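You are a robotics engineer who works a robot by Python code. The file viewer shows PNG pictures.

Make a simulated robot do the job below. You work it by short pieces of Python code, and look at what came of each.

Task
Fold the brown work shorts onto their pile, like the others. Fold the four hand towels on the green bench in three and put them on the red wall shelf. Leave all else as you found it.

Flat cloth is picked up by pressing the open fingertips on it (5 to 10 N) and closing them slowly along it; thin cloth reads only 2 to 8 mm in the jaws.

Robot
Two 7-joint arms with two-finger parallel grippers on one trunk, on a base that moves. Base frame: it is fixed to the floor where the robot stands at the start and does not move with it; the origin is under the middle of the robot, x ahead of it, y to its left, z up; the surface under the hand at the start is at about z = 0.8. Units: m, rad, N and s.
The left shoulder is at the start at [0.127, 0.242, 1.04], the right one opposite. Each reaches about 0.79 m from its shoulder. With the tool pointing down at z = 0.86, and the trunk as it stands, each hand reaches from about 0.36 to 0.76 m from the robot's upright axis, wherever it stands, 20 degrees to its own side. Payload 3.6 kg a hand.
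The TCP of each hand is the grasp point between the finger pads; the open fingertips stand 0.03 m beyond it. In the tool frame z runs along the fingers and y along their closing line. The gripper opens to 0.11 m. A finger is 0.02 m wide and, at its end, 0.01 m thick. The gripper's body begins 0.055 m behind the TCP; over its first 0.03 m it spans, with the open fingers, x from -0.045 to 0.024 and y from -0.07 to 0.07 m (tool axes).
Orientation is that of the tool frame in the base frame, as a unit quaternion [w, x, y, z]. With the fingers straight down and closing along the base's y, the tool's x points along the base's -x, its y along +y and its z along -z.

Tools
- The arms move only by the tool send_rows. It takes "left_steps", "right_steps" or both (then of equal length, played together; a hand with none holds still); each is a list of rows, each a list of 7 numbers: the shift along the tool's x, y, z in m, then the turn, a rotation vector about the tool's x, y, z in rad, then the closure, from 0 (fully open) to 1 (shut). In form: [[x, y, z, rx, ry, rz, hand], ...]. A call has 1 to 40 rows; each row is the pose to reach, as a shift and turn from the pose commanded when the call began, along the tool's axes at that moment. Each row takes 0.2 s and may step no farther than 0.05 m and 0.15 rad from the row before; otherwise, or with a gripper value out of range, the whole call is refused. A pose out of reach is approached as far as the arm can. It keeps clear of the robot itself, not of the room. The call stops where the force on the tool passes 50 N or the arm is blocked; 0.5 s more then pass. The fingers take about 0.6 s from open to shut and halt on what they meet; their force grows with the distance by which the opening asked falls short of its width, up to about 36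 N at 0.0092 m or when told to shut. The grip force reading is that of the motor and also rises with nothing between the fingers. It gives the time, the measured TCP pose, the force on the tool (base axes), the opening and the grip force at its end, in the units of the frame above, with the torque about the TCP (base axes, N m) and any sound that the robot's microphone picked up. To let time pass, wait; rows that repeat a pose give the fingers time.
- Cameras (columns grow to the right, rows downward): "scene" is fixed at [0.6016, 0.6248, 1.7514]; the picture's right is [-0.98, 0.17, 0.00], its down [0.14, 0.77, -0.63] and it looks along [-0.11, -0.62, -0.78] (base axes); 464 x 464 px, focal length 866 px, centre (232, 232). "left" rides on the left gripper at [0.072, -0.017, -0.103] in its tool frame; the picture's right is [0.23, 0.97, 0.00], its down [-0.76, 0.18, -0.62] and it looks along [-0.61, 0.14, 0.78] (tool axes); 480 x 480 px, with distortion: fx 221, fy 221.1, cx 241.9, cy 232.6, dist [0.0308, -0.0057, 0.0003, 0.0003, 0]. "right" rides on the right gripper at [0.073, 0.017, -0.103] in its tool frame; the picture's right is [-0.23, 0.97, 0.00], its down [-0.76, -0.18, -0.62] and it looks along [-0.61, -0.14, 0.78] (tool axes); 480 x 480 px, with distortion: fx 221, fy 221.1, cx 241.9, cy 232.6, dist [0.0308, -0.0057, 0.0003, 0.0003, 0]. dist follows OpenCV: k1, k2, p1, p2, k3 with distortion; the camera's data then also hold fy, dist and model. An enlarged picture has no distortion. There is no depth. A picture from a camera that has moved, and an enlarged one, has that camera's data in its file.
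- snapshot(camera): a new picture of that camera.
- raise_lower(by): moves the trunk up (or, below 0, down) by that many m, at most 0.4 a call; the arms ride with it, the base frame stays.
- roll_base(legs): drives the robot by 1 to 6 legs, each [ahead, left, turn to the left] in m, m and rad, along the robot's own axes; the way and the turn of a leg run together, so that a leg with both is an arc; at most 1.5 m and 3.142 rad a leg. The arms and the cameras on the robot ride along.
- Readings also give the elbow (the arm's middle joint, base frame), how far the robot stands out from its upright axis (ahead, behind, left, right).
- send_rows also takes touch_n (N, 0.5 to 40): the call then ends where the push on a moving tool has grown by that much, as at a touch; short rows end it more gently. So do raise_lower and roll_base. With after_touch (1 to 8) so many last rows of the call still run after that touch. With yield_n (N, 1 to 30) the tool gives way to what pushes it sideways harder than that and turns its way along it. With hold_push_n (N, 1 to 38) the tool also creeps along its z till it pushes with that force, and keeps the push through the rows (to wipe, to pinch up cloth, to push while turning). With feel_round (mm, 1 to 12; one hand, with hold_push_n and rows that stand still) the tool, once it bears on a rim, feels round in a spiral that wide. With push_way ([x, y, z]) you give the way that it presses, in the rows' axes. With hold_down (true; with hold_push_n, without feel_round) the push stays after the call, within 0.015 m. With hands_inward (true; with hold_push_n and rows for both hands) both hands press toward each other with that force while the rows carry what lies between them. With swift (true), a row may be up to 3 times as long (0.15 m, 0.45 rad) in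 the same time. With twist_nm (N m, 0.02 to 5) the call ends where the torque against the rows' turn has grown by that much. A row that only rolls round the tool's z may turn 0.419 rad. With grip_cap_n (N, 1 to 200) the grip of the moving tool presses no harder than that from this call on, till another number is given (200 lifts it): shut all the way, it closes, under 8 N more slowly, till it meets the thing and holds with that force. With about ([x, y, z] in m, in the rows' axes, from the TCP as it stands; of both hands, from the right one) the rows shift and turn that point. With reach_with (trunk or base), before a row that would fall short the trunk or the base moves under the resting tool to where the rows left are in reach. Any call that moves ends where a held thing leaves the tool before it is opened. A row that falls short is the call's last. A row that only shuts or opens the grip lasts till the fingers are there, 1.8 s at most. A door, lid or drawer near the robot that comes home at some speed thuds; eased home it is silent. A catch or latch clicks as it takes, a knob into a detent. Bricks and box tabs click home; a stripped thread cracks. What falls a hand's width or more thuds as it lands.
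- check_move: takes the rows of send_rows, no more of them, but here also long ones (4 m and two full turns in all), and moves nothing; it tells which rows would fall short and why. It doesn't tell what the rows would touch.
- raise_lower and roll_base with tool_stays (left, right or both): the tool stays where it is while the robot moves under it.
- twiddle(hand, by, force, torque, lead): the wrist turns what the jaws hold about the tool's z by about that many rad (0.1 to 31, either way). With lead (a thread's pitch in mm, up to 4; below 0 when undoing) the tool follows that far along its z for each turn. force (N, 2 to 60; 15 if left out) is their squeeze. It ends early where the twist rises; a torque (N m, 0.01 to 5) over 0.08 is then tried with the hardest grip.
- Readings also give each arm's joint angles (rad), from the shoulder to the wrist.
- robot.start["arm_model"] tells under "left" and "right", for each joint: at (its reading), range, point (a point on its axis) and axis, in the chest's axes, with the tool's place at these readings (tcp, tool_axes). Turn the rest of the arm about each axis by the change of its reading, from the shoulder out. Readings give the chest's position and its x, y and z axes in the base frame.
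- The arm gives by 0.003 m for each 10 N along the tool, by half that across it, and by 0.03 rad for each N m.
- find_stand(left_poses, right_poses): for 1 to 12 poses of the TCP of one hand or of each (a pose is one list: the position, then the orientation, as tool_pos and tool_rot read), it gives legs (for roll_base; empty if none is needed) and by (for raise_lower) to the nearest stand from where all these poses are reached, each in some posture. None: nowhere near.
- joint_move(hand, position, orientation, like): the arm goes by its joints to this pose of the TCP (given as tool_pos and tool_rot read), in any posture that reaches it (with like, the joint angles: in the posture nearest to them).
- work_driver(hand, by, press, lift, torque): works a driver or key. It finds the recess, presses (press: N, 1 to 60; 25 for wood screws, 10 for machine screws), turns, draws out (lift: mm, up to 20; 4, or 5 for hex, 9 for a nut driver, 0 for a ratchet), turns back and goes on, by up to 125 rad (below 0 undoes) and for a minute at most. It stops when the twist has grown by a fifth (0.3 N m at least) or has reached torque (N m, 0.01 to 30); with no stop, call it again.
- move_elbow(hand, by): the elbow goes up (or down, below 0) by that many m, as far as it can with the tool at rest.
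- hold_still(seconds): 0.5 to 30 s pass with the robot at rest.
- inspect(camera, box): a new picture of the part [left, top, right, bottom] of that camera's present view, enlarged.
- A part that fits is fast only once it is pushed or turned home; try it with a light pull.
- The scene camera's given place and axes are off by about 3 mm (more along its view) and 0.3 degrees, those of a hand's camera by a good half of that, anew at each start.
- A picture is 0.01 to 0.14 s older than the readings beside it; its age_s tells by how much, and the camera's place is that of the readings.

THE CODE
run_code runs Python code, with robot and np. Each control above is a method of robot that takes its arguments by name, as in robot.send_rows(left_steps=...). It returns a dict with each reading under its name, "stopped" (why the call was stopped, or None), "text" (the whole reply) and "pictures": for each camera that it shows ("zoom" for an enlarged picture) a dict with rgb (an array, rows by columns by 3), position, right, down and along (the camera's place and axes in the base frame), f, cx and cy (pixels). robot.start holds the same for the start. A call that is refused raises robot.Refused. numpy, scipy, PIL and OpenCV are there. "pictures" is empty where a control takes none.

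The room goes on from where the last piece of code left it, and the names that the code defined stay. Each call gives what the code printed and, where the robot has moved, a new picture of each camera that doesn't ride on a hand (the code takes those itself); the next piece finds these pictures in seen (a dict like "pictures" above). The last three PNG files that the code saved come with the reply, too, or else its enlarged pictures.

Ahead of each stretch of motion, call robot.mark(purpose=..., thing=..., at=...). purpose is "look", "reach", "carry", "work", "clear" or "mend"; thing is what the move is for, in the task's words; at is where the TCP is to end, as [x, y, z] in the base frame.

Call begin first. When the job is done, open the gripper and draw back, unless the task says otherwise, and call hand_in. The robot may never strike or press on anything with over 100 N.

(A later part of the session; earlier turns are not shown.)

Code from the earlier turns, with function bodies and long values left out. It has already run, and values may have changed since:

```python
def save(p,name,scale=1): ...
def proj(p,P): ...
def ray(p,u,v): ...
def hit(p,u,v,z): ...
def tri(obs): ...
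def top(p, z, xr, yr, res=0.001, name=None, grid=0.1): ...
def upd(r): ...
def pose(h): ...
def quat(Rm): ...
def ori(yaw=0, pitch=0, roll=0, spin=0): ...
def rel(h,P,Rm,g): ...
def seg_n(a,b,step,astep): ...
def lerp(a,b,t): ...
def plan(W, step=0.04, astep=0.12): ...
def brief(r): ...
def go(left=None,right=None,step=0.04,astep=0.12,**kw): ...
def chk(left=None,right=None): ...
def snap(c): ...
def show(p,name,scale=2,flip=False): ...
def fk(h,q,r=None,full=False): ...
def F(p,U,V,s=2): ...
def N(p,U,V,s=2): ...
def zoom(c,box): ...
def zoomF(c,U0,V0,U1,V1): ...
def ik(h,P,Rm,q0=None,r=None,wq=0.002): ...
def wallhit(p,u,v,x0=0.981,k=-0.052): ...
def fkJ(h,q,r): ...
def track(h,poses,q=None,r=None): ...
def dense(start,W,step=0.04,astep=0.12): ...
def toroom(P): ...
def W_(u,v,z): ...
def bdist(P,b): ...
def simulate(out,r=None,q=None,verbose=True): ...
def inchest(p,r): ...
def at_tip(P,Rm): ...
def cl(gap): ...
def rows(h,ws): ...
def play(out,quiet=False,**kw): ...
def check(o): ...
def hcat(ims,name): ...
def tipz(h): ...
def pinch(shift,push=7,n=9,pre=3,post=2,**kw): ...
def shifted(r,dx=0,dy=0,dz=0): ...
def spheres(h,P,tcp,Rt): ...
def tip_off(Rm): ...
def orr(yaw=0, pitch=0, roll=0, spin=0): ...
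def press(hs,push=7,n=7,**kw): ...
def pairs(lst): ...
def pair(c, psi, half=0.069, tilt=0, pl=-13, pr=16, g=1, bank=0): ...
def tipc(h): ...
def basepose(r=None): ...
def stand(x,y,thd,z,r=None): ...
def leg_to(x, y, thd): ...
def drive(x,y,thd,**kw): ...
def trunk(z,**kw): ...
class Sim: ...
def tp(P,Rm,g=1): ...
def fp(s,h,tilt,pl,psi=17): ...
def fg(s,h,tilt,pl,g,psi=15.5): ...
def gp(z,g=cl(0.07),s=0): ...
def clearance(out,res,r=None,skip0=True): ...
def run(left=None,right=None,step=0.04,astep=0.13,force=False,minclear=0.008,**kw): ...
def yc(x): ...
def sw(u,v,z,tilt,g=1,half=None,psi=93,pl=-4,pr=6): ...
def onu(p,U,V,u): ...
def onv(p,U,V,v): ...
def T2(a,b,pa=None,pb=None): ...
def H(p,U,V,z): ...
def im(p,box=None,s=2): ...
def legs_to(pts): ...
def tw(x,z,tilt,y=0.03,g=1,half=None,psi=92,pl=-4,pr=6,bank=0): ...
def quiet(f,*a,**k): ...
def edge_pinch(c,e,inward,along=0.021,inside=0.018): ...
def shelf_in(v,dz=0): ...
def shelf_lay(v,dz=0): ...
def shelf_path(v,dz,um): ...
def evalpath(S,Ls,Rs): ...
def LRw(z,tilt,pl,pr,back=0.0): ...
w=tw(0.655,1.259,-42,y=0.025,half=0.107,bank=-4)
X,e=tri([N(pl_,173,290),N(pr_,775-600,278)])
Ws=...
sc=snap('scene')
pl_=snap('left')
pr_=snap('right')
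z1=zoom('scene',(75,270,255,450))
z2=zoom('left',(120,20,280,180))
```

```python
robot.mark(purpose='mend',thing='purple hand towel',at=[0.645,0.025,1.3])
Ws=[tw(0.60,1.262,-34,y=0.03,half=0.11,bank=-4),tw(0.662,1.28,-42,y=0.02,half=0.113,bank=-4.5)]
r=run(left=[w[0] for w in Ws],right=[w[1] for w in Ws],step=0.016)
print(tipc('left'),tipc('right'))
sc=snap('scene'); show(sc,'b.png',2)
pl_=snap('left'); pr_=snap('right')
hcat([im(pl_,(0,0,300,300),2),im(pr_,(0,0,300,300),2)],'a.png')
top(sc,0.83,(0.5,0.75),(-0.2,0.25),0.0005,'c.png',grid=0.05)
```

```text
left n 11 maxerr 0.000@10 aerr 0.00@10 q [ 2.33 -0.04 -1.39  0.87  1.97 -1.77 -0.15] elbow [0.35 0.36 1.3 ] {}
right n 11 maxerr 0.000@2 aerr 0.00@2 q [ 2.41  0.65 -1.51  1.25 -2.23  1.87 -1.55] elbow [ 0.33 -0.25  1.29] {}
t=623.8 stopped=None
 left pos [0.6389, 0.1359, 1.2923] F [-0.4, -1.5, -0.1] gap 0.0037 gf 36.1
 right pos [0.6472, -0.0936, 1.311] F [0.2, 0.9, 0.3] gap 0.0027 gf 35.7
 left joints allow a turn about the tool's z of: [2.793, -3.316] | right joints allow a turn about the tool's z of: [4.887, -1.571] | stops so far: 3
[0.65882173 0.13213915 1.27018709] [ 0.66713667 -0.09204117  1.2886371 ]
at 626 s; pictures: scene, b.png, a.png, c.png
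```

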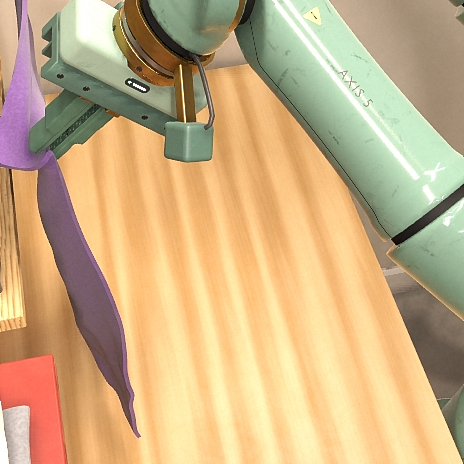

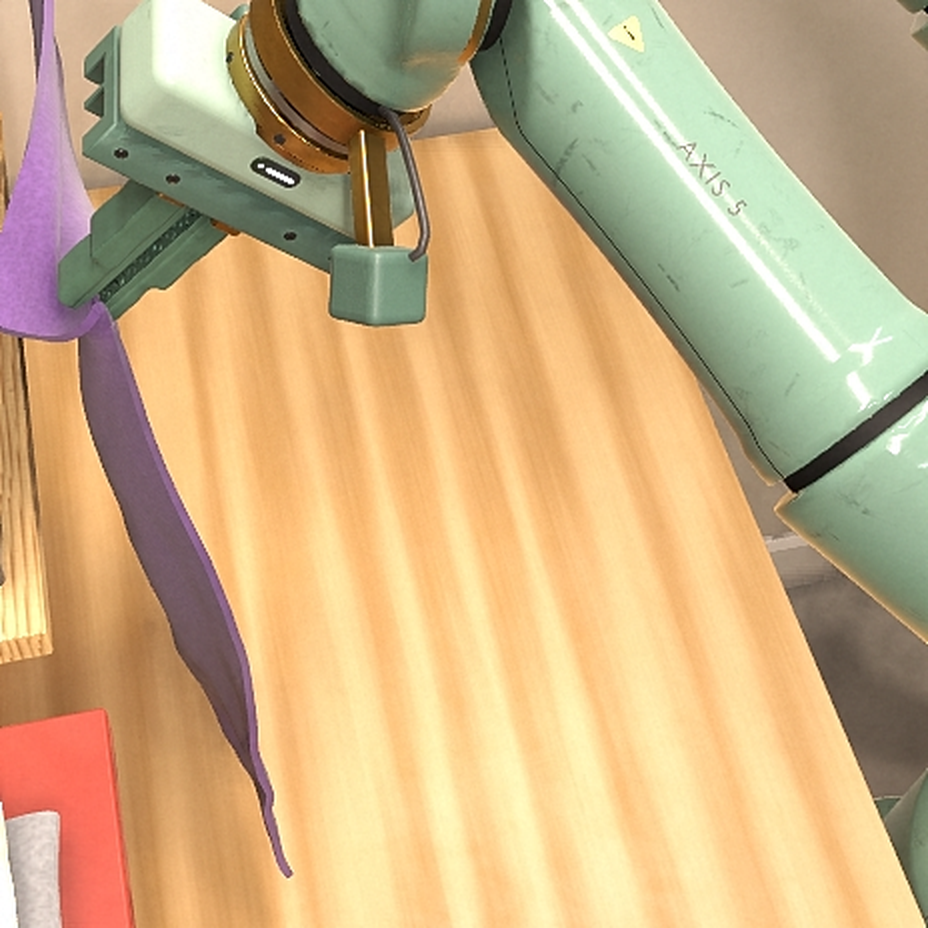

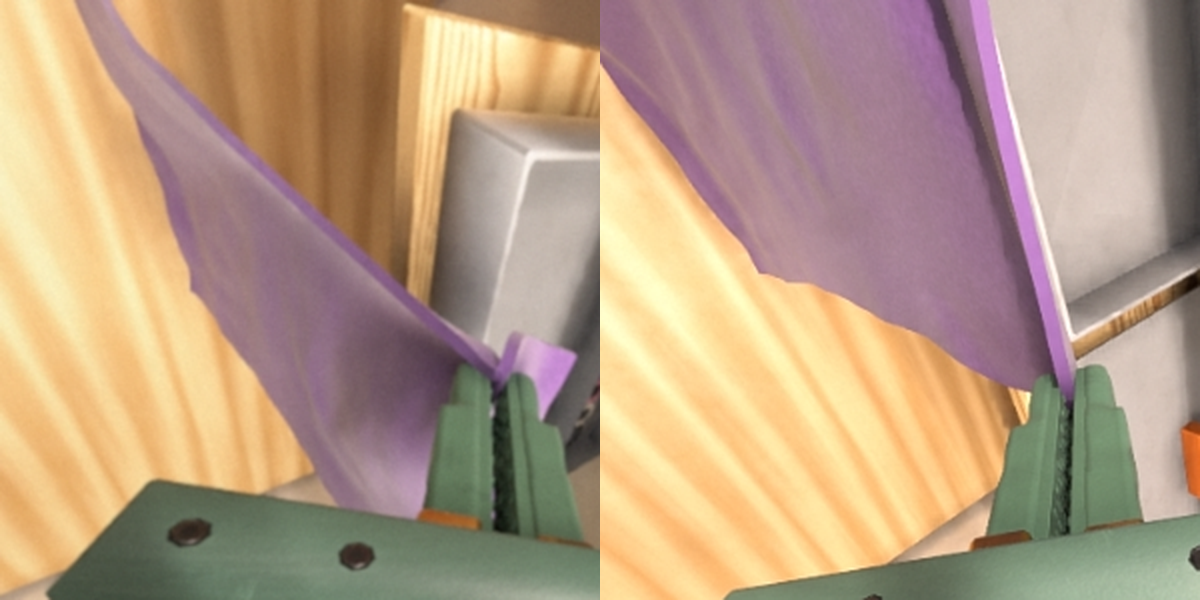

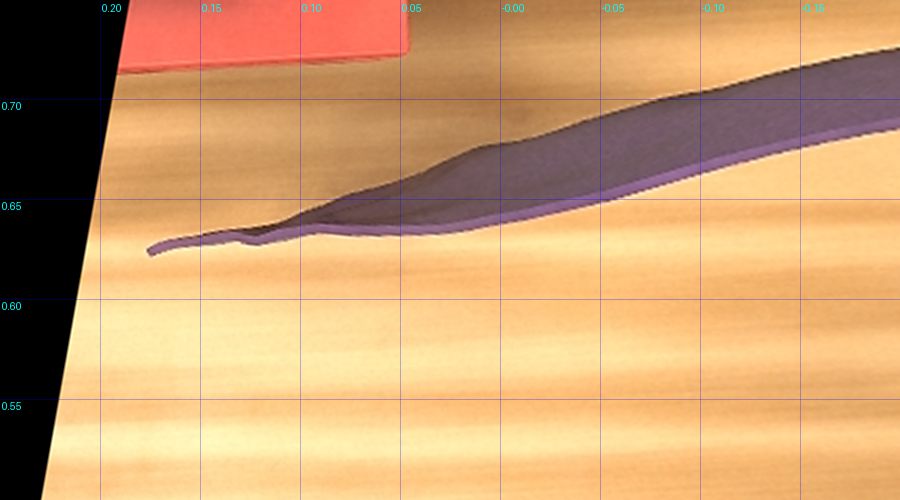

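```python
X,e=tri([N(pl_,191,289),N(pr_,758-600,272)]); print(X,e)
for U,V in ((191,289),(175,245),(160,185),(135,115)):
    print([H(pl_,U,V,z) for z in (0.82,0.835,0.85)])
print([H(sc,290,876,z) for z in (0.82,0.835,0.85)])
z1=zoom('left',(0,0,160,160)); z2=zoom('right',(0,0,160,160)); hcat([im(z1,None,1.3),im(z2,None,1.3)],'a.png')
```

```text
[ 0.65552484 -0.05887488  0.84366404] [0.0136 0.0136]
[[0.674, -0.069, 0.82], [0.671, -0.061, 0.835], [0.668, -0.053, 0.85]]
[[0.669, -0.023, 0.82], [0.666, -0.016, 0.835], [0.663, -0.009, 0.85]]
[[0.669, 0.03, 0.82], [0.666, 0.036, 0.835], [0.663, 0.041, 0.85]]
[[0.663, 0.082, 0.82], [0.66, 0.085, 0.835], [0.658, 0.089, 0.85]]
[[0.624, 0.171, 0.82], [0.624, 0.178, 0.835], [0.623, 0.186, 0.85]]
at 628 s; pictures: a.png
```

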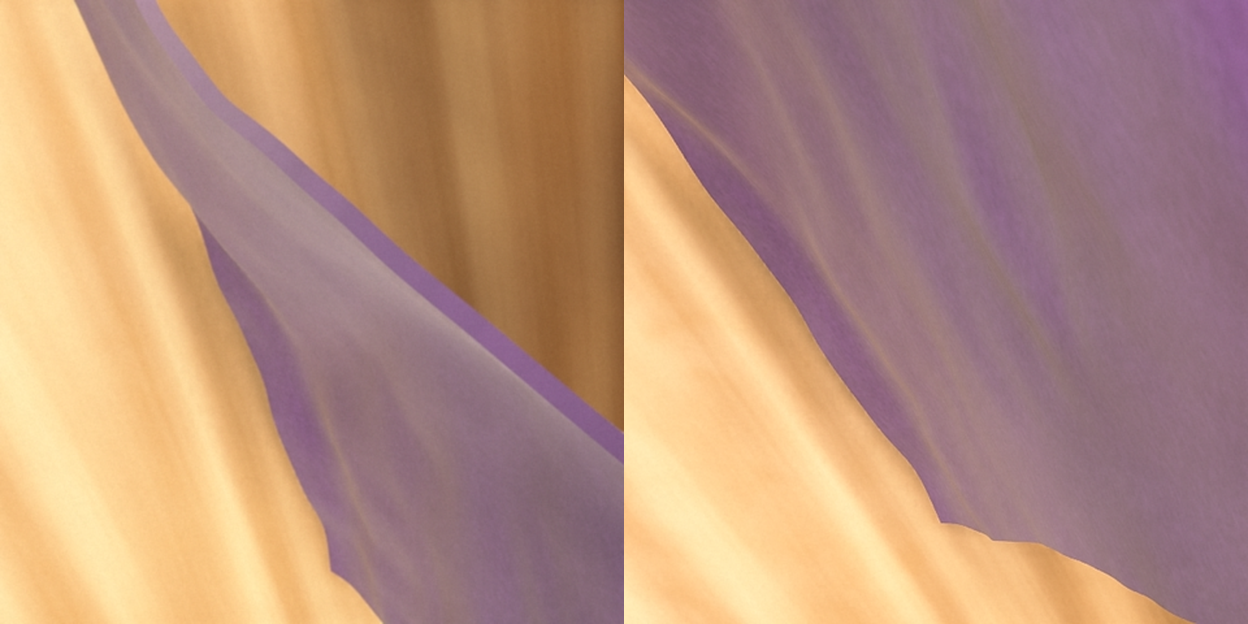

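```python
robot.mark(purpose='work',thing='purple hand towel',at=[0.55,0.035,1.25])
HALF=0.113
Ws=[tw(0.662,1.254,-42,y=0.02,bank=-4.5),tw(0.652,1.241,-41,y=0.021,bank=-4.5),tw(0.61,1.235,-36,y=0.027,bank=-4.5),tw(0.568,1.226,-29,y=0.033,bank=-4.5)]
r=run(left=[w[0] for w in Ws],right=[w[1] for w in Ws],step=0.014)
print(tipc('left'),tipc('right'))
sc=snap('scene')
z1=zoom('scene',(75,270,255,450)); show(z1,'a.png',2)
top(sc,0.805,(0.45,0.75),(-0.2,0.25),0.0005,'c.png',grid=0.05)
```

```text
left n 10 maxerr 0.000@2 aerr 0.00@2 q [ 2.35  0.16 -1.44  1.32  2.29 -1.92  0.21] elbow [0.34 0.42 1.3 ] {}
right n 10 maxerr 0.000@4 aerr 0.00@4 q [ 2.46  0.77 -1.55  1.58 -2.14  2.1  -1.45] elbow [ 0.31 -0.29  1.28] {}
t=630.6 stopped=None
 left pos [0.549, 0.1497, 1.2435] F [-0.3, -1.4, 0.4] gap 0.0037 gf 35.9
 right pos [0.5561, -0.0802, 1.2606] F [0.5, 0.3, 0.7] gap 0.0027 gf 35.7
 left joints allow a turn about the tool's z of: [3.665, -3.316] | right joints allow a turn about the tool's z of: [4.887, -1.571] | stops so far: 3
[0.56372767 0.14580827 1.21765527] [ 0.57077566 -0.07892461  1.23446576]
at 632 s; pictures: scene, a.png, c.png
```

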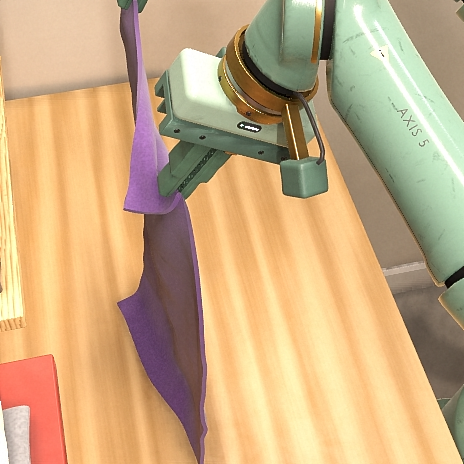

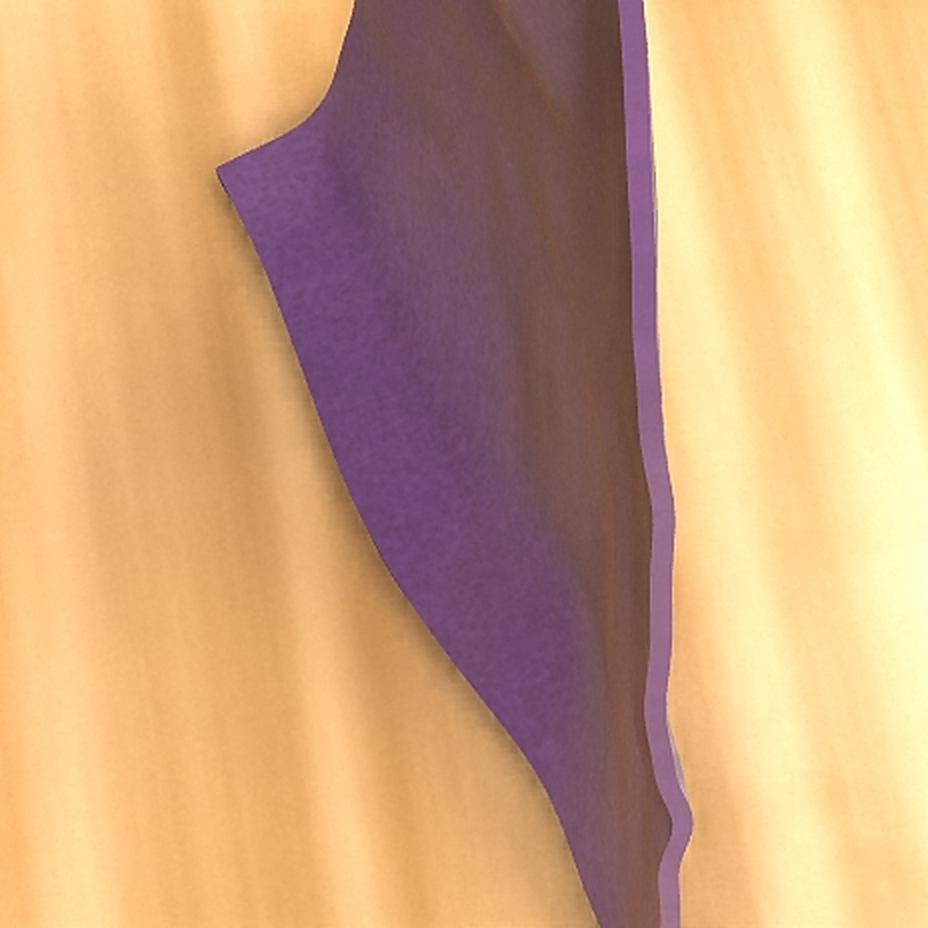

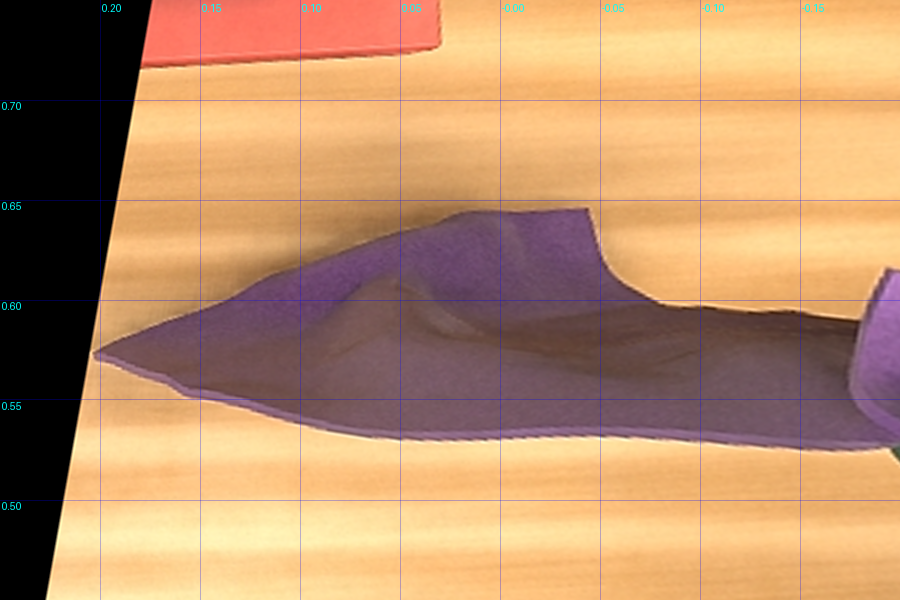

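```python
robot.mark(purpose='work',thing='purple hand towel',at=[0.55,0.045,1.22])
HALF=0.1125
Ws=[tw(0.592,1.243,-34,y=0.036,bank=-3.5,psi=85),tw(0.636,1.242,-40,y=0.04,bank=-3.5,psi=78)]
r=run(left=[w[0] for w in Ws],right=[w[1] for w in Ws],step=0.012)
print(tipc('left'),tipc('right'))
sc=snap('scene')
z1=zoom('scene',(60,280,244,464)); show(z1,'a.png',2)
top(sc,0.805,(0.45,0.75),(-0.2,0.25),0.0005,'c.png',grid=0.05)
```

```text
left n 9 maxerr 0.000@8 aerr 0.00@8 q [ 2.21  0.11 -1.3   1.04  1.97 -1.72 -0.37] elbow [0.37 0.4  1.27] {}
right n 9 maxerr 0.000@8 aerr 0.00@4 q [ 2.44  0.69 -1.56  1.57 -2.35  2.05 -1.17] elbow [ 0.32 -0.26  1.29] {}
t=634.7 stopped=None
 left pos [0.6418, 0.1572, 1.2571] F [-0.5, -1.1, -0.2] gap 0.0037 gf 36.6
 right pos [0.5945, -0.0674, 1.272] F [0.4, -0.1, 0.9] gap 0.0027 gf 36.2
 left joints allow a turn about the tool's z of: [2.618, -3.84] | right joints allow a turn about the tool's z of: [4.363, -1.92] | stops so far: 3
[0.65954236 0.14934223 1.23422066] [ 0.6136022  -0.07017221  1.24903436]
at 636 s; pictures: scene, a.png, c.png
```

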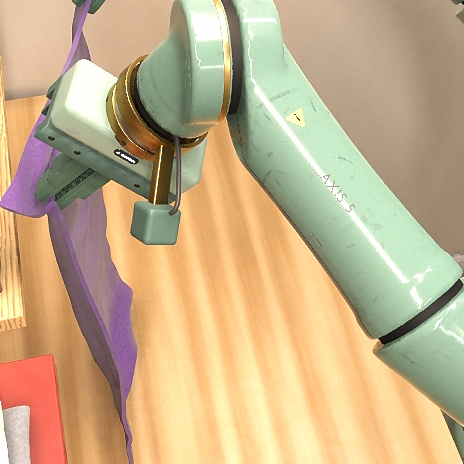

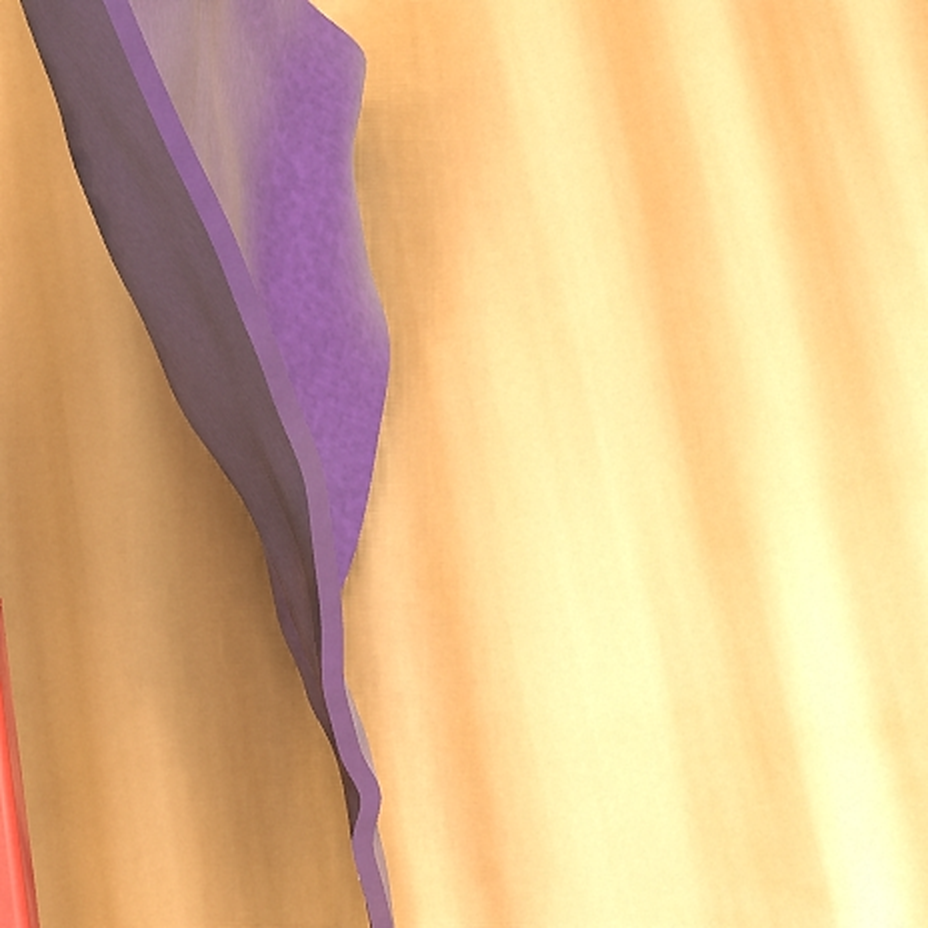

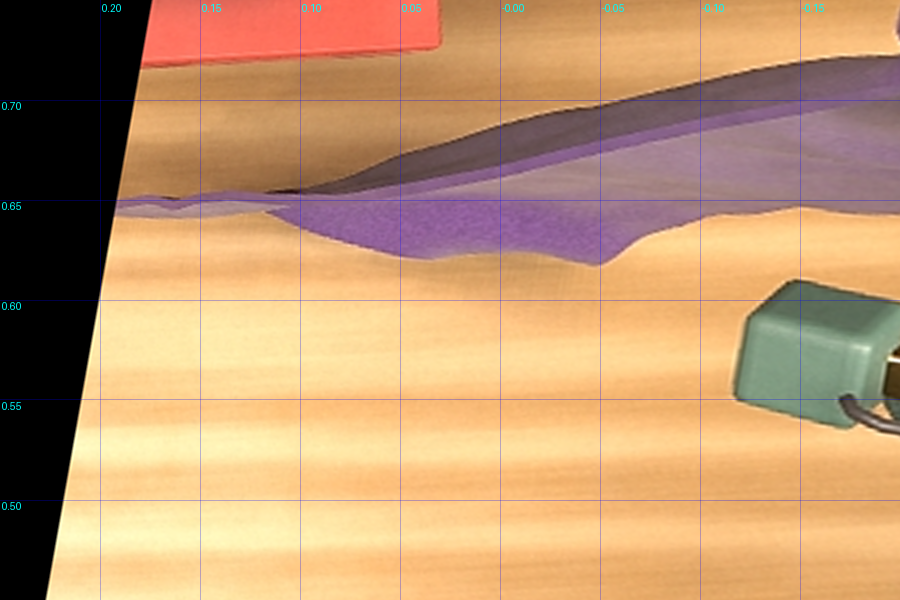

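```python
w=tw(0.658,1.256,-42,y=0.035,bank=-5.5,psi=86)
r=run(left=[w[0]],right=[w[1]],step=0.012,quiet=True)
sc=snap('scene'); I1=top(sc,0.815,(0.55,0.75),(-0.15,0.25),0.0005,grid=0.05); I1.save('b.png')
pl_=snap('left'); pr_=snap('right')
hcat([im(pl_,(0,0,300,300),2),im(pr_,(0,0,300,300),2)],'a.png')
print(tipc('left'),tipc('right'))
```

```text
left n 4 maxerr 0.000@3 aerr 0.00@1 q [ 2.24  0.08 -1.33  1.02  1.92 -1.71 -0.25] elbow [0.36 0.39 1.27] {}
right n 4 maxerr 0.000@3 aerr 0.00@3 q [ 2.42  0.65 -1.55  1.41 -2.31  1.93 -1.35] elbow [ 0.33 -0.25  1.29] {}
[0.66531897 0.14744152 1.24496392] [ 0.65058936 -0.0763535   1.26635463]
at 640 s; pictures: scene, b.png, a.png
```

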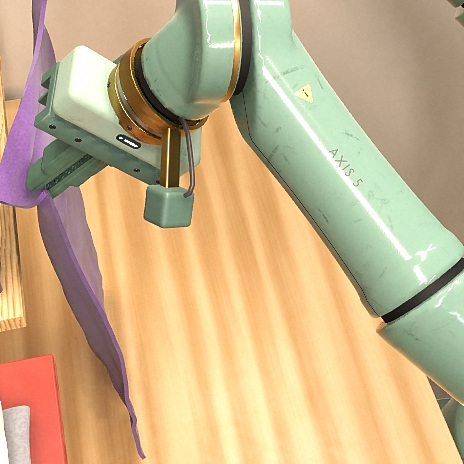

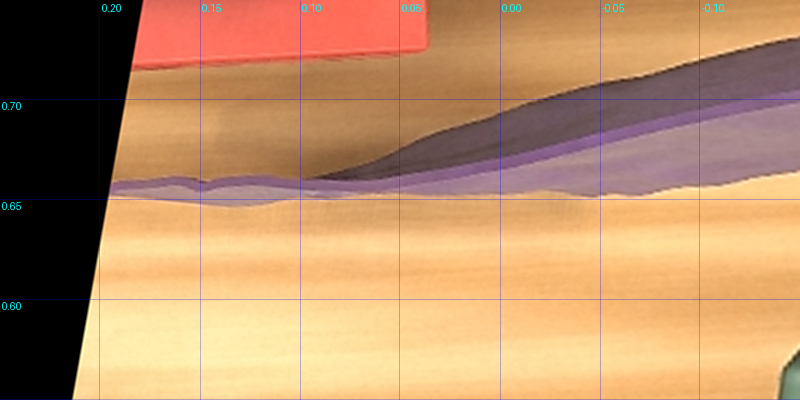

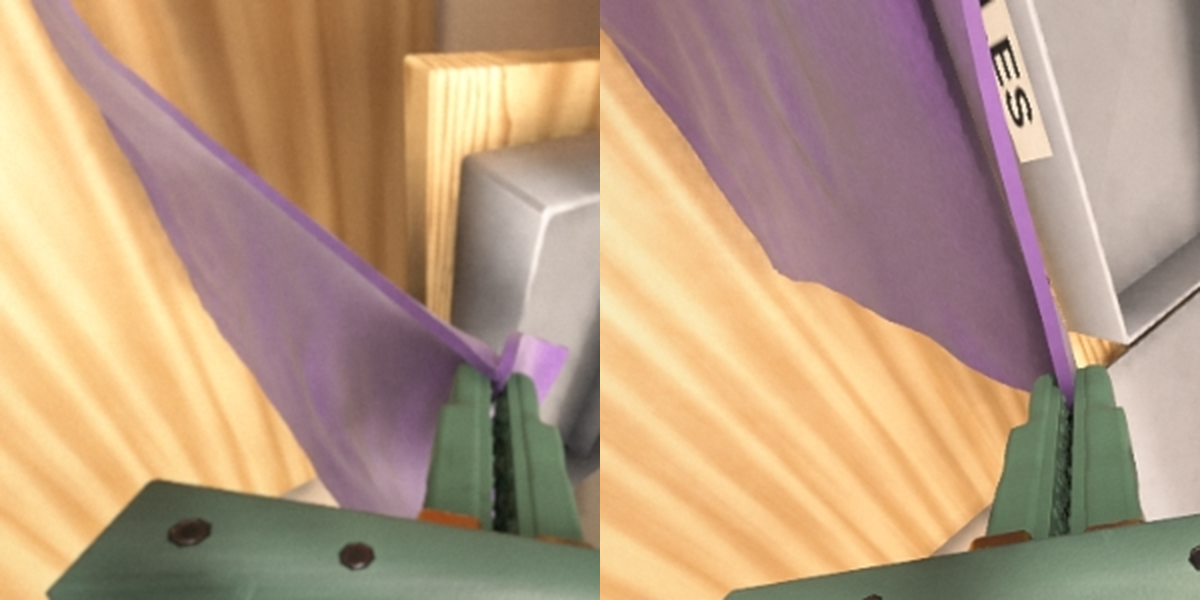

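```python
Ws=[tw(0.652,1.238,-41,y=0.036,bank=-6.3,psi=86),tw(0.61,1.229,-36,y=0.042,bank=-7,psi=87),tw(0.57,1.216,-29,y=0.048,bank=-7.5,psi=88)]
r=run(left=[w[0] for w in Ws],right=[w[1] for w in Ws],step=0.014)
print(tipc('left'),tipc('right'))
sc=snap('scene')
z1=zoom('scene',(60,280,244,464)); show(z1,'a.png',2)
top(sc,0.805,(0.45,0.75),(-0.2,0.25),0.0005,'c.png',grid=0.05)
pl_=snap('left'); pr_=snap('right')
hcat([im(pl_,(0,0,300,300),2),im(pr_,(0,0,300,300),2)],'b.png')
```

```text
left n 9 maxerr 0.000@0 aerr 0.00@0 q [ 2.26  0.25 -1.39  1.39  2.23 -1.86  0.09] elbow [0.35 0.45 1.28] {}
right n 9 maxerr 0.000@8 aerr 0.00@8 q [ 2.49  0.71 -1.59  1.61 -2.2   2.16 -1.35] elbow [ 0.32 -0.27  1.29] {}
t=645.0 stopped=None
 left pos [0.5599, 0.1659, 1.2282] F [-0.5, -0.9, 0.2] gap 0.0037 gf 35.9
 right pos [0.5512, -0.0624, 1.2572] F [0.4, -0.1, 0.7] gap 0.0027 gf 36.1
 left joints allow a turn about the tool's z of: [3.665, -3.491] | right joints allow a turn about the tool's z of: [4.712, -1.745] | stops so far: 3
[0.5739711  0.15967246 1.20244691] [ 0.56575158 -0.06388905  1.23100774]
at 647 s; pictures: scene, a.png, c.png, b.png
```

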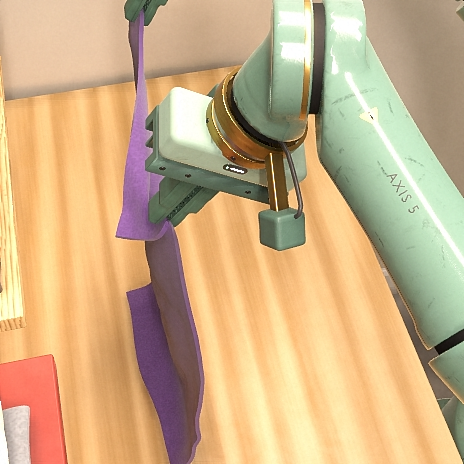

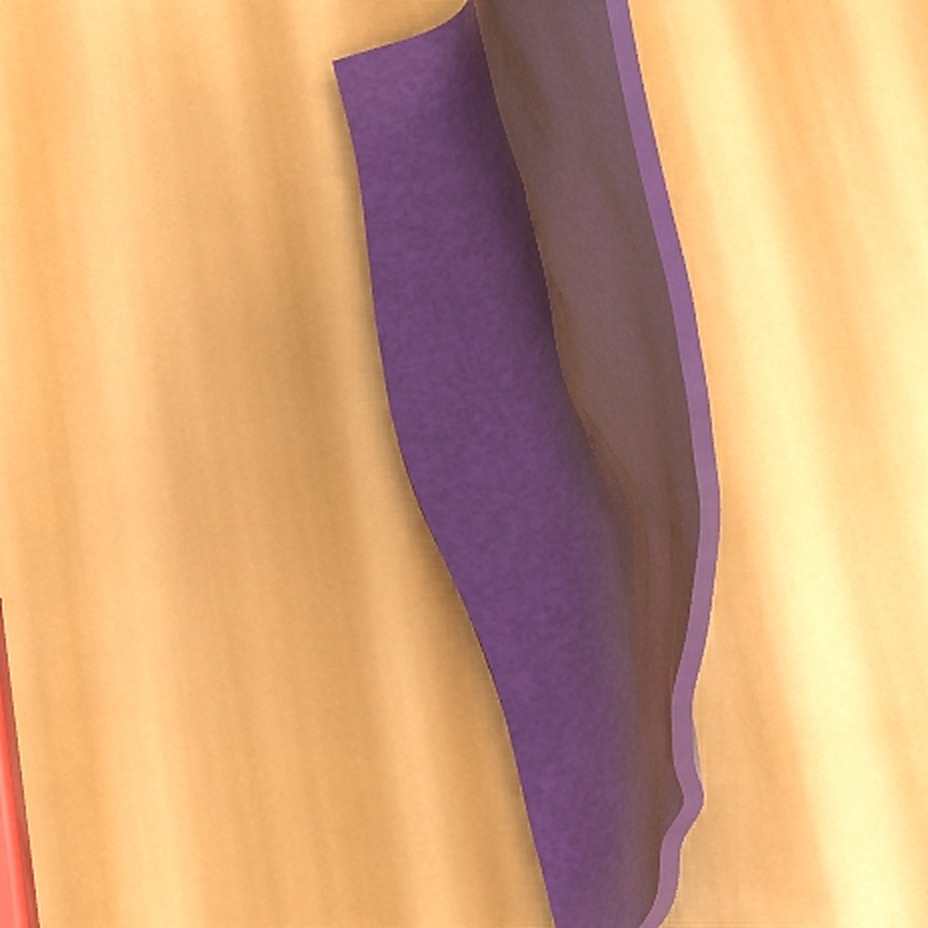

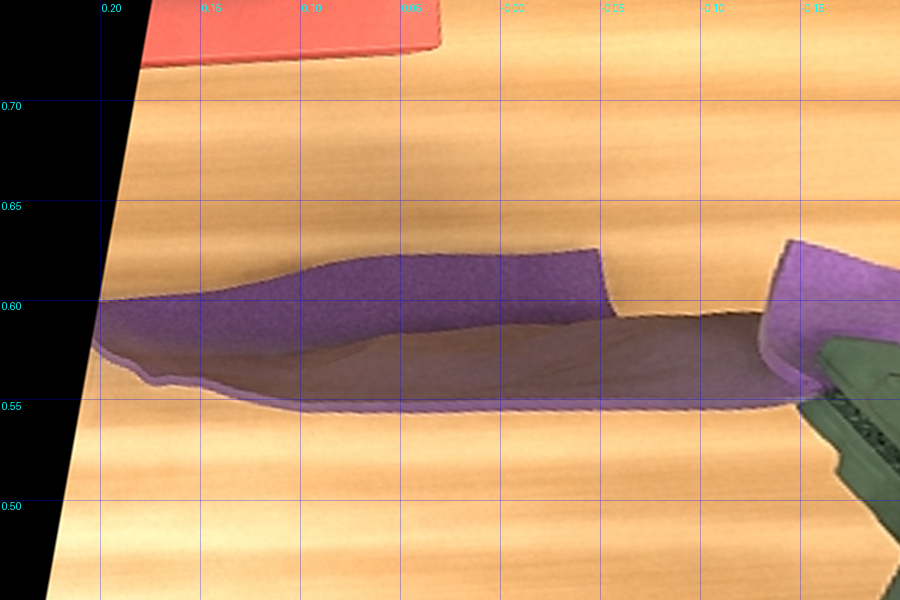

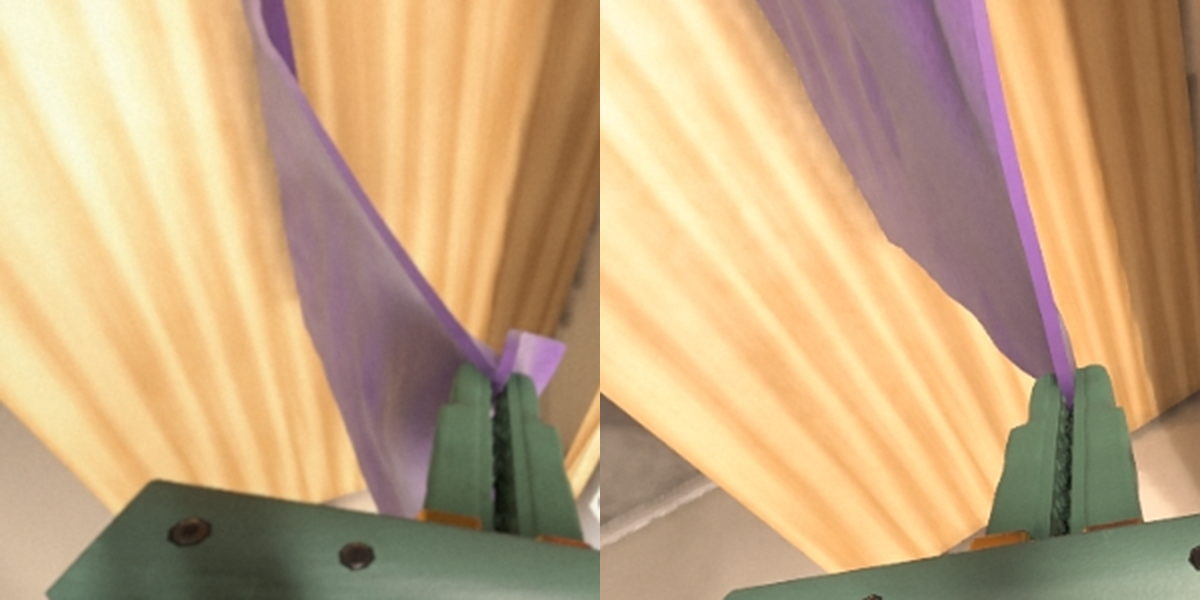

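```python
robot.mark(purpose='work',thing='purple hand towel',at=[0.33,0.048,0.985])
Ws=[tw(0.505,1.13,-20,y=0.054,bank=-6,psi=94),tw(0.42,1.048,-8,y=0.052,bank=-4,psi=95),tw(0.33,0.958,7,y=0.048,bank=-3,psi=96)]
S=Sim(); S.go(left=[w[0] for w in Ws],right=[w[1] for w in Ws])
r=run(left=[w[0] for w in Ws],right=[w[1] for w in Ws],step=0.02)
print(tipc('left'),tipc('right'))
sc=snap('scene')
top(sc,0.805,(0.25,0.7),(-0.2,0.25),0.0005,'c.png',grid=0.05)
pl_=snap('left'); pr_=snap('right')
hcat([im(pl_,None,1.3),im(pr_,None,1.3)],'b.png')
```

```text
left n 10 maxerr 0.000@0 aerr 0.00@0 q [ 2.04  0.33 -1.65  2.2   2.3  -1.51  0.75] elbow [0.38 0.47 1.2 ] {}
right n 10 maxerr 0.000@9 aerr 0.00@9 q [ 1.95  1.08 -1.53  2.43 -1.89  1.98 -0.9 ] elbow [ 0.3  -0.35  1.16] {}
left n 19 maxerr 0.000@0 aerr 0.00@6 q [ 2.04  0.33 -1.66  2.2   2.3  -1.51  0.75] elbow [0.38 0.47 1.2 ] {}
right n 19 maxerr 0.000@18 aerr 0.00@6 q [ 1.95  1.08 -1.53  2.43 -1.88  1.97 -0.9 ] elbow [ 0.3  -0.35  1.16] {}
t=651.3 stopped=None
 left pos [0.3212, 0.1625, 0.9815] F [-0.4, 0.2, 0.2] gap 0.0037 gf 35.8
 right pos [0.3448, -0.0661, 0.9936] F [0.1, -0.3, 1.0] gap 0.0027 gf 35.9
 left joints allow a turn about the tool's z of: [4.712, -3.142] | right joints allow a turn about the tool's z of: [4.363, -2.094] | stops so far: 3
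[0.31782317 0.15830118 0.95198785] [ 0.34109027 -0.06484529  0.9638567 ]
at 653 s; pictures: scene, c.png, b.png
```

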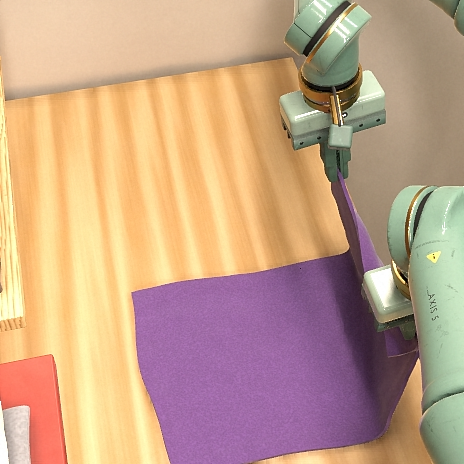

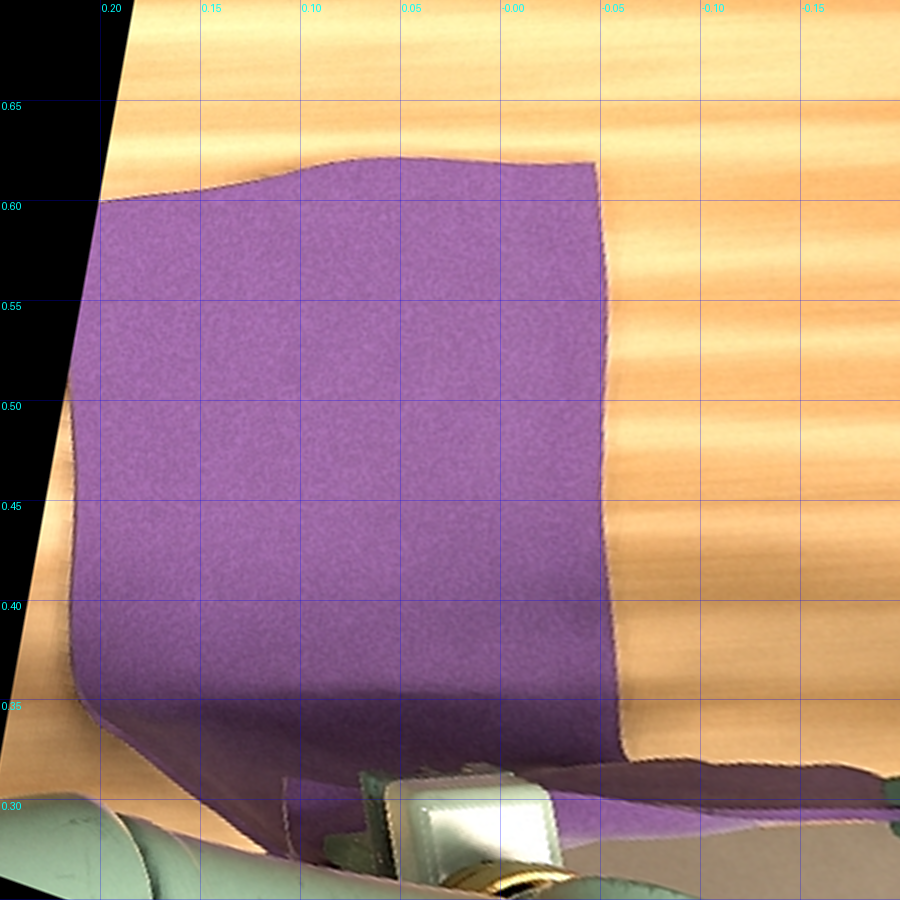

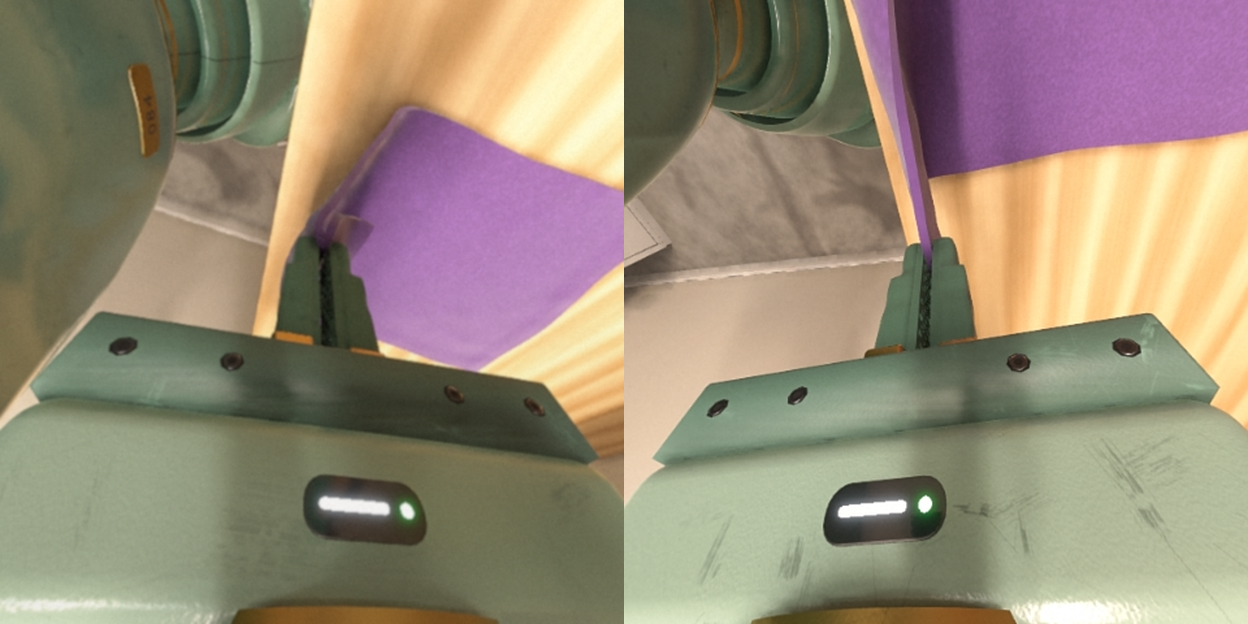

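```python
robot.mark(purpose='work',thing='purple hand towel',at=[0.42,0.083,0.86])
def LR(l,r_,g=1,psi=95,gl=None):
    # l, r_: (x,y,z,tilt)
    return tp(l[:3],orr(psi,-4,l[3],180),g if gl is None else gl),tp(r_[:3],orr(psi,6,r_[3],180),g)
Ws=[LR((0.316,0.180,0.934,8),(0.338,-0.044,0.945,11)),
    LR((0.338,0.192,0.912,8),(0.362,-0.032,0.922,18)),
    LR((0.383,0.196,0.870,4),(0.407,-0.028,0.874,27)),
    LR((0.402,0.195,0.848,0),(0.424,-0.029,0.849,32)),
    LR((0.401,0.194,0.829,0),(0.433,-0.029,0.831,35))]
S=Sim(); S.go(left=[w[0] for w in Ws],right=[w[1] for w in Ws])
r=run(left=[w[0] for w in Ws],right=[w[1] for w in Ws],step=0.02)
print(tipc('left'),tipc('right'))
sc=snap('scene')
top(sc,0.81,(0.25,0.7),(-0.2,0.25),0.0005,'c.png',grid=0.05)
pl_=snap('left'); pr_=snap('right')
hcat([im(pl_,(60,40,420,300),1.8),im(pr_,(60,40,420,300),1.8)],'b.png')
z1=zoom('scene',(250,300,414,464)); show(z1,'a.png',2)
```

```text
left n 6 maxerr 0.000@1 aerr 0.00@1 q [ 1.77  0.38 -1.83  2.03  1.88 -1.51  0.56] elbow [0.38 0.49 1.12] {}
right n 6 maxerr 0.000@1 aerr 0.00@1 q [ 1.64  0.67 -1.75  1.57 -1.8   2.   -1.36] elbow [ 0.38 -0.25  1.09] {}
left n 12 maxerr 0.000@1 aerr 0.00@9 q [ 1.77  0.38 -1.83  2.03  1.88 -1.51  0.56] elbow [0.38 0.49 1.12] {}
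right n 12 maxerr 0.000@10 aerr 0.00@10 q [ 1.64  0.67 -1.75  1.57 -1.8   2.   -1.36] elbow [ 0.38 -0.25  1.09] {}
t=655.4 stopped=None
 left pos [0.4009, 0.1977, 0.8596] F [-0.1, -0.6, 0.5] gap 0.0037 gf 35.9
 right pos [0.4499, -0.0299, 0.8553] F [0.0, 0.1, 1.0] gap 0.0027 gf 35.4
 left joints allow a turn about the tool's z of: [3.665, -2.967] | right joints allow a turn about the tool's z of: [4.887, -1.571] | stops so far: 3
[0.40107184 0.19584016 0.8296582 ] [ 0.4324188  -0.02837522  0.83096725]
at 655 s; pictures: scene, c.png, b.png, a.png
```

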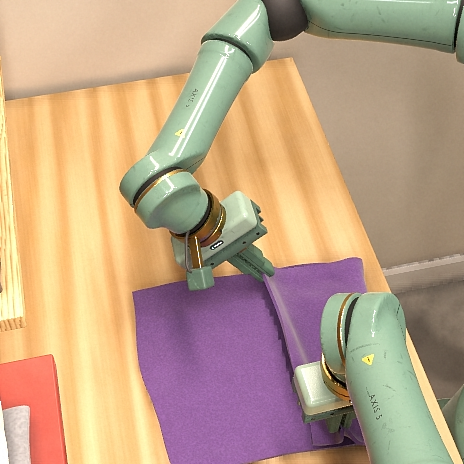

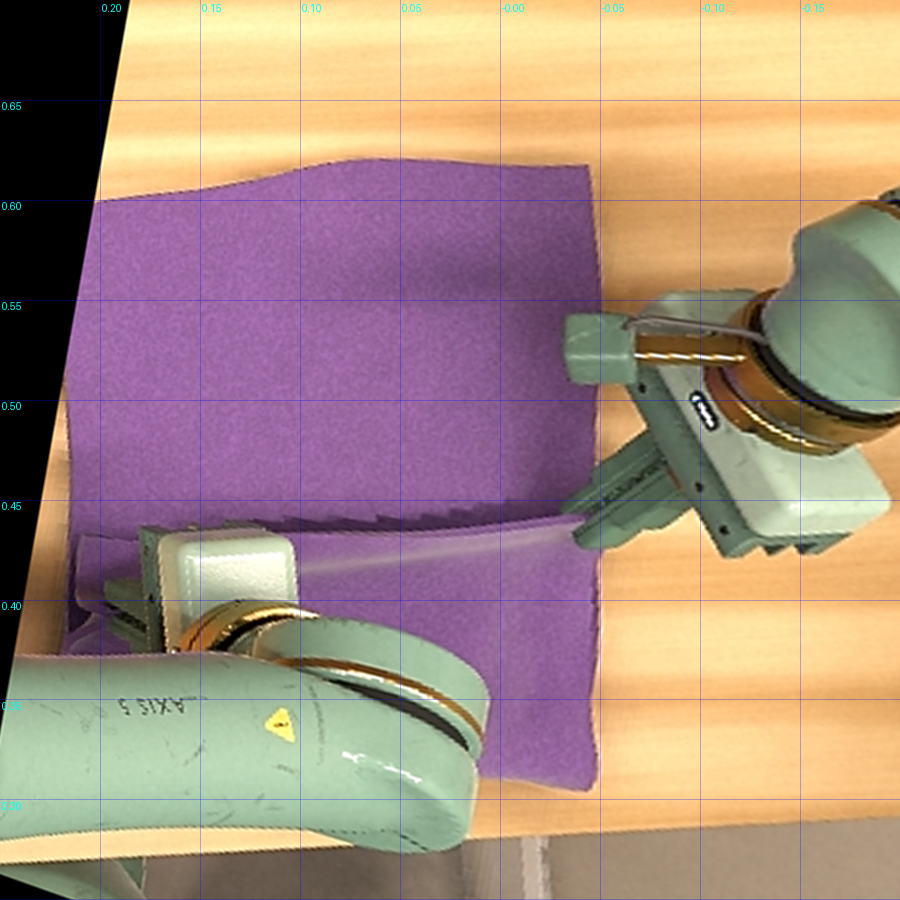

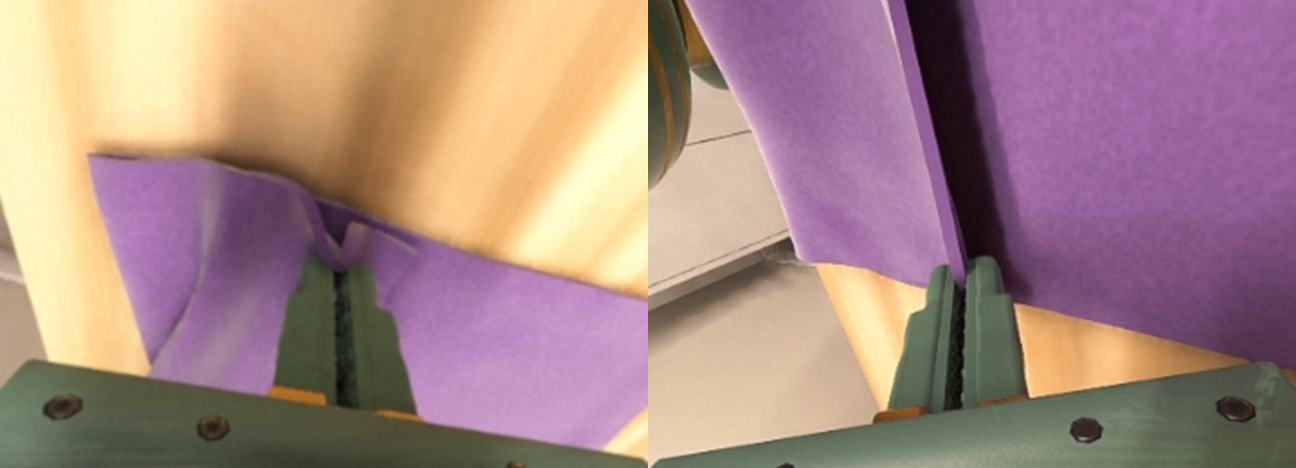

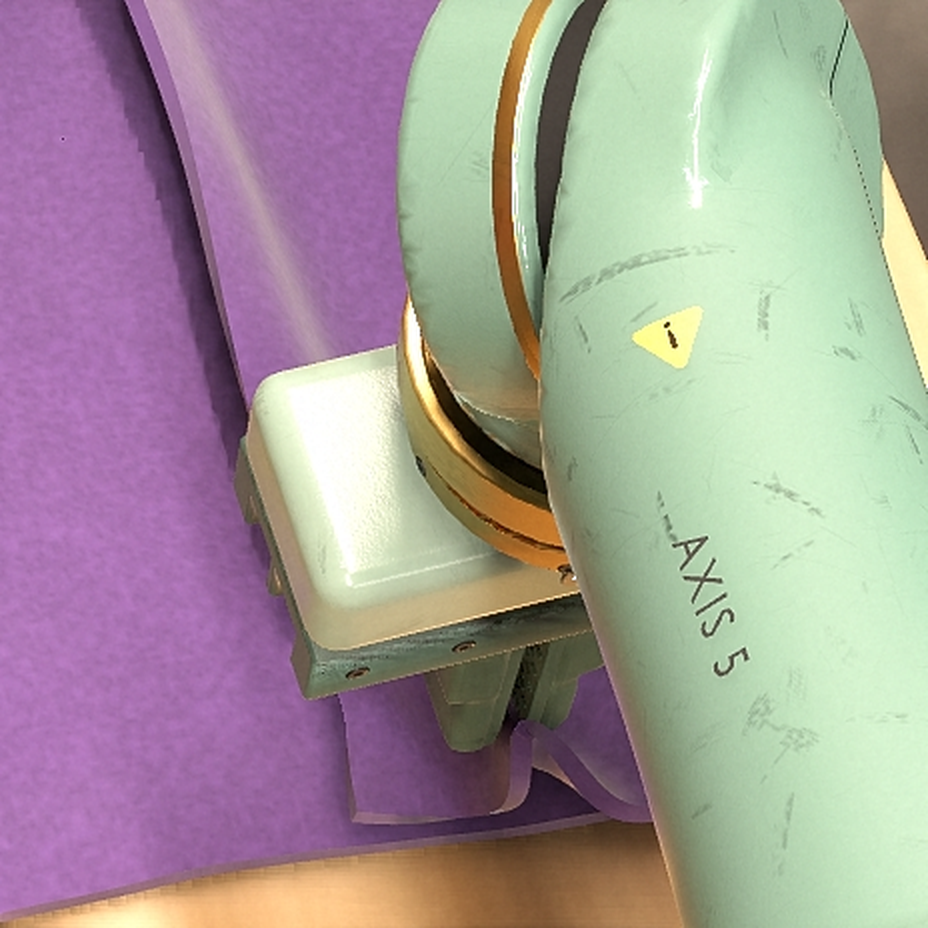

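```python
robot.mark(purpose='clear',thing='purple hand towel',at=[0.59,0.083,0.895])
Ws=[LR((0.404,0.194,0.826,2),(0.440,-0.029,0.828,38)),
    LR((0.405,0.194,0.826,2),(0.443,-0.029,0.828,38),g=0.85),
    LR((0.407,0.194,0.83,2),(0.465,-0.029,0.828,33),g=0.74),
    LR((0.418,0.194,0.852,2),(0.489,-0.029,0.84,22),g=0.62)]
g=cl(0.047)
hov=(tp([0.58,0.198,0.866],orr(96,-10,0,180),g),tp([0.60,-0.028,0.866],orr(91,6,1,180),g))
Ws.append(hov)
r=run(left=[w[0] for w in Ws],right=[w[1] for w in Ws],step=0.025)
print(tipc('left'),tipc('right'))
sc=snap('scene')
top(sc,0.81,(0.25,0.7),(-0.2,0.25),0.0005,'c.png',grid=0.05)
pl_=snap('left'); pr_=snap('right')
hcat([im(pl_,(0,0,480,300),1.5),im(pr_,(0,0,480,300),1.5)],'b.png')
hcat([top(pl_,0.805,(0.5,0.68),(0.1,0.28),0.0003,grid=0.02),top(pr_,0.805,(0.5,0.68),(-0.1,0.08),0.0003,grid=0.02)],'a.png')
```

```text
left n 12 maxerr 0.000@2 aerr 0.00@2 q [ 1.73  0.27 -1.65  1.3   2.11 -1.57 -0.04] elbow [0.39 0.46 1.11] {}
right n 12 maxerr 0.000@1 aerr 0.00@1 q [ 1.73  0.63 -1.63  1.4  -2.02  1.69 -1.28] elbow [ 0.39 -0.24  1.11] {}
t=658.5 stopped=None
 left pos [0.5799, 0.2029, 0.8963] F [-0.6, 0.2, 0.6] gap 0.0479 gf 0.0
 right pos [0.601, -0.0316, 0.8964] F [0.0, -0.5, 1.1] gap 0.0479 gf 0.0
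 left joints allow a turn about the tool's z of: [3.142, -3.491] | right joints allow a turn about the tool's z of: [4.712, -1.745] | stops so far: 3
[0.58054601 0.19764396 0.86677109] [ 0.60037047 -0.02838732  0.86657916]
at 659 s; pictures: scene, c.png, b.png, a.png
```

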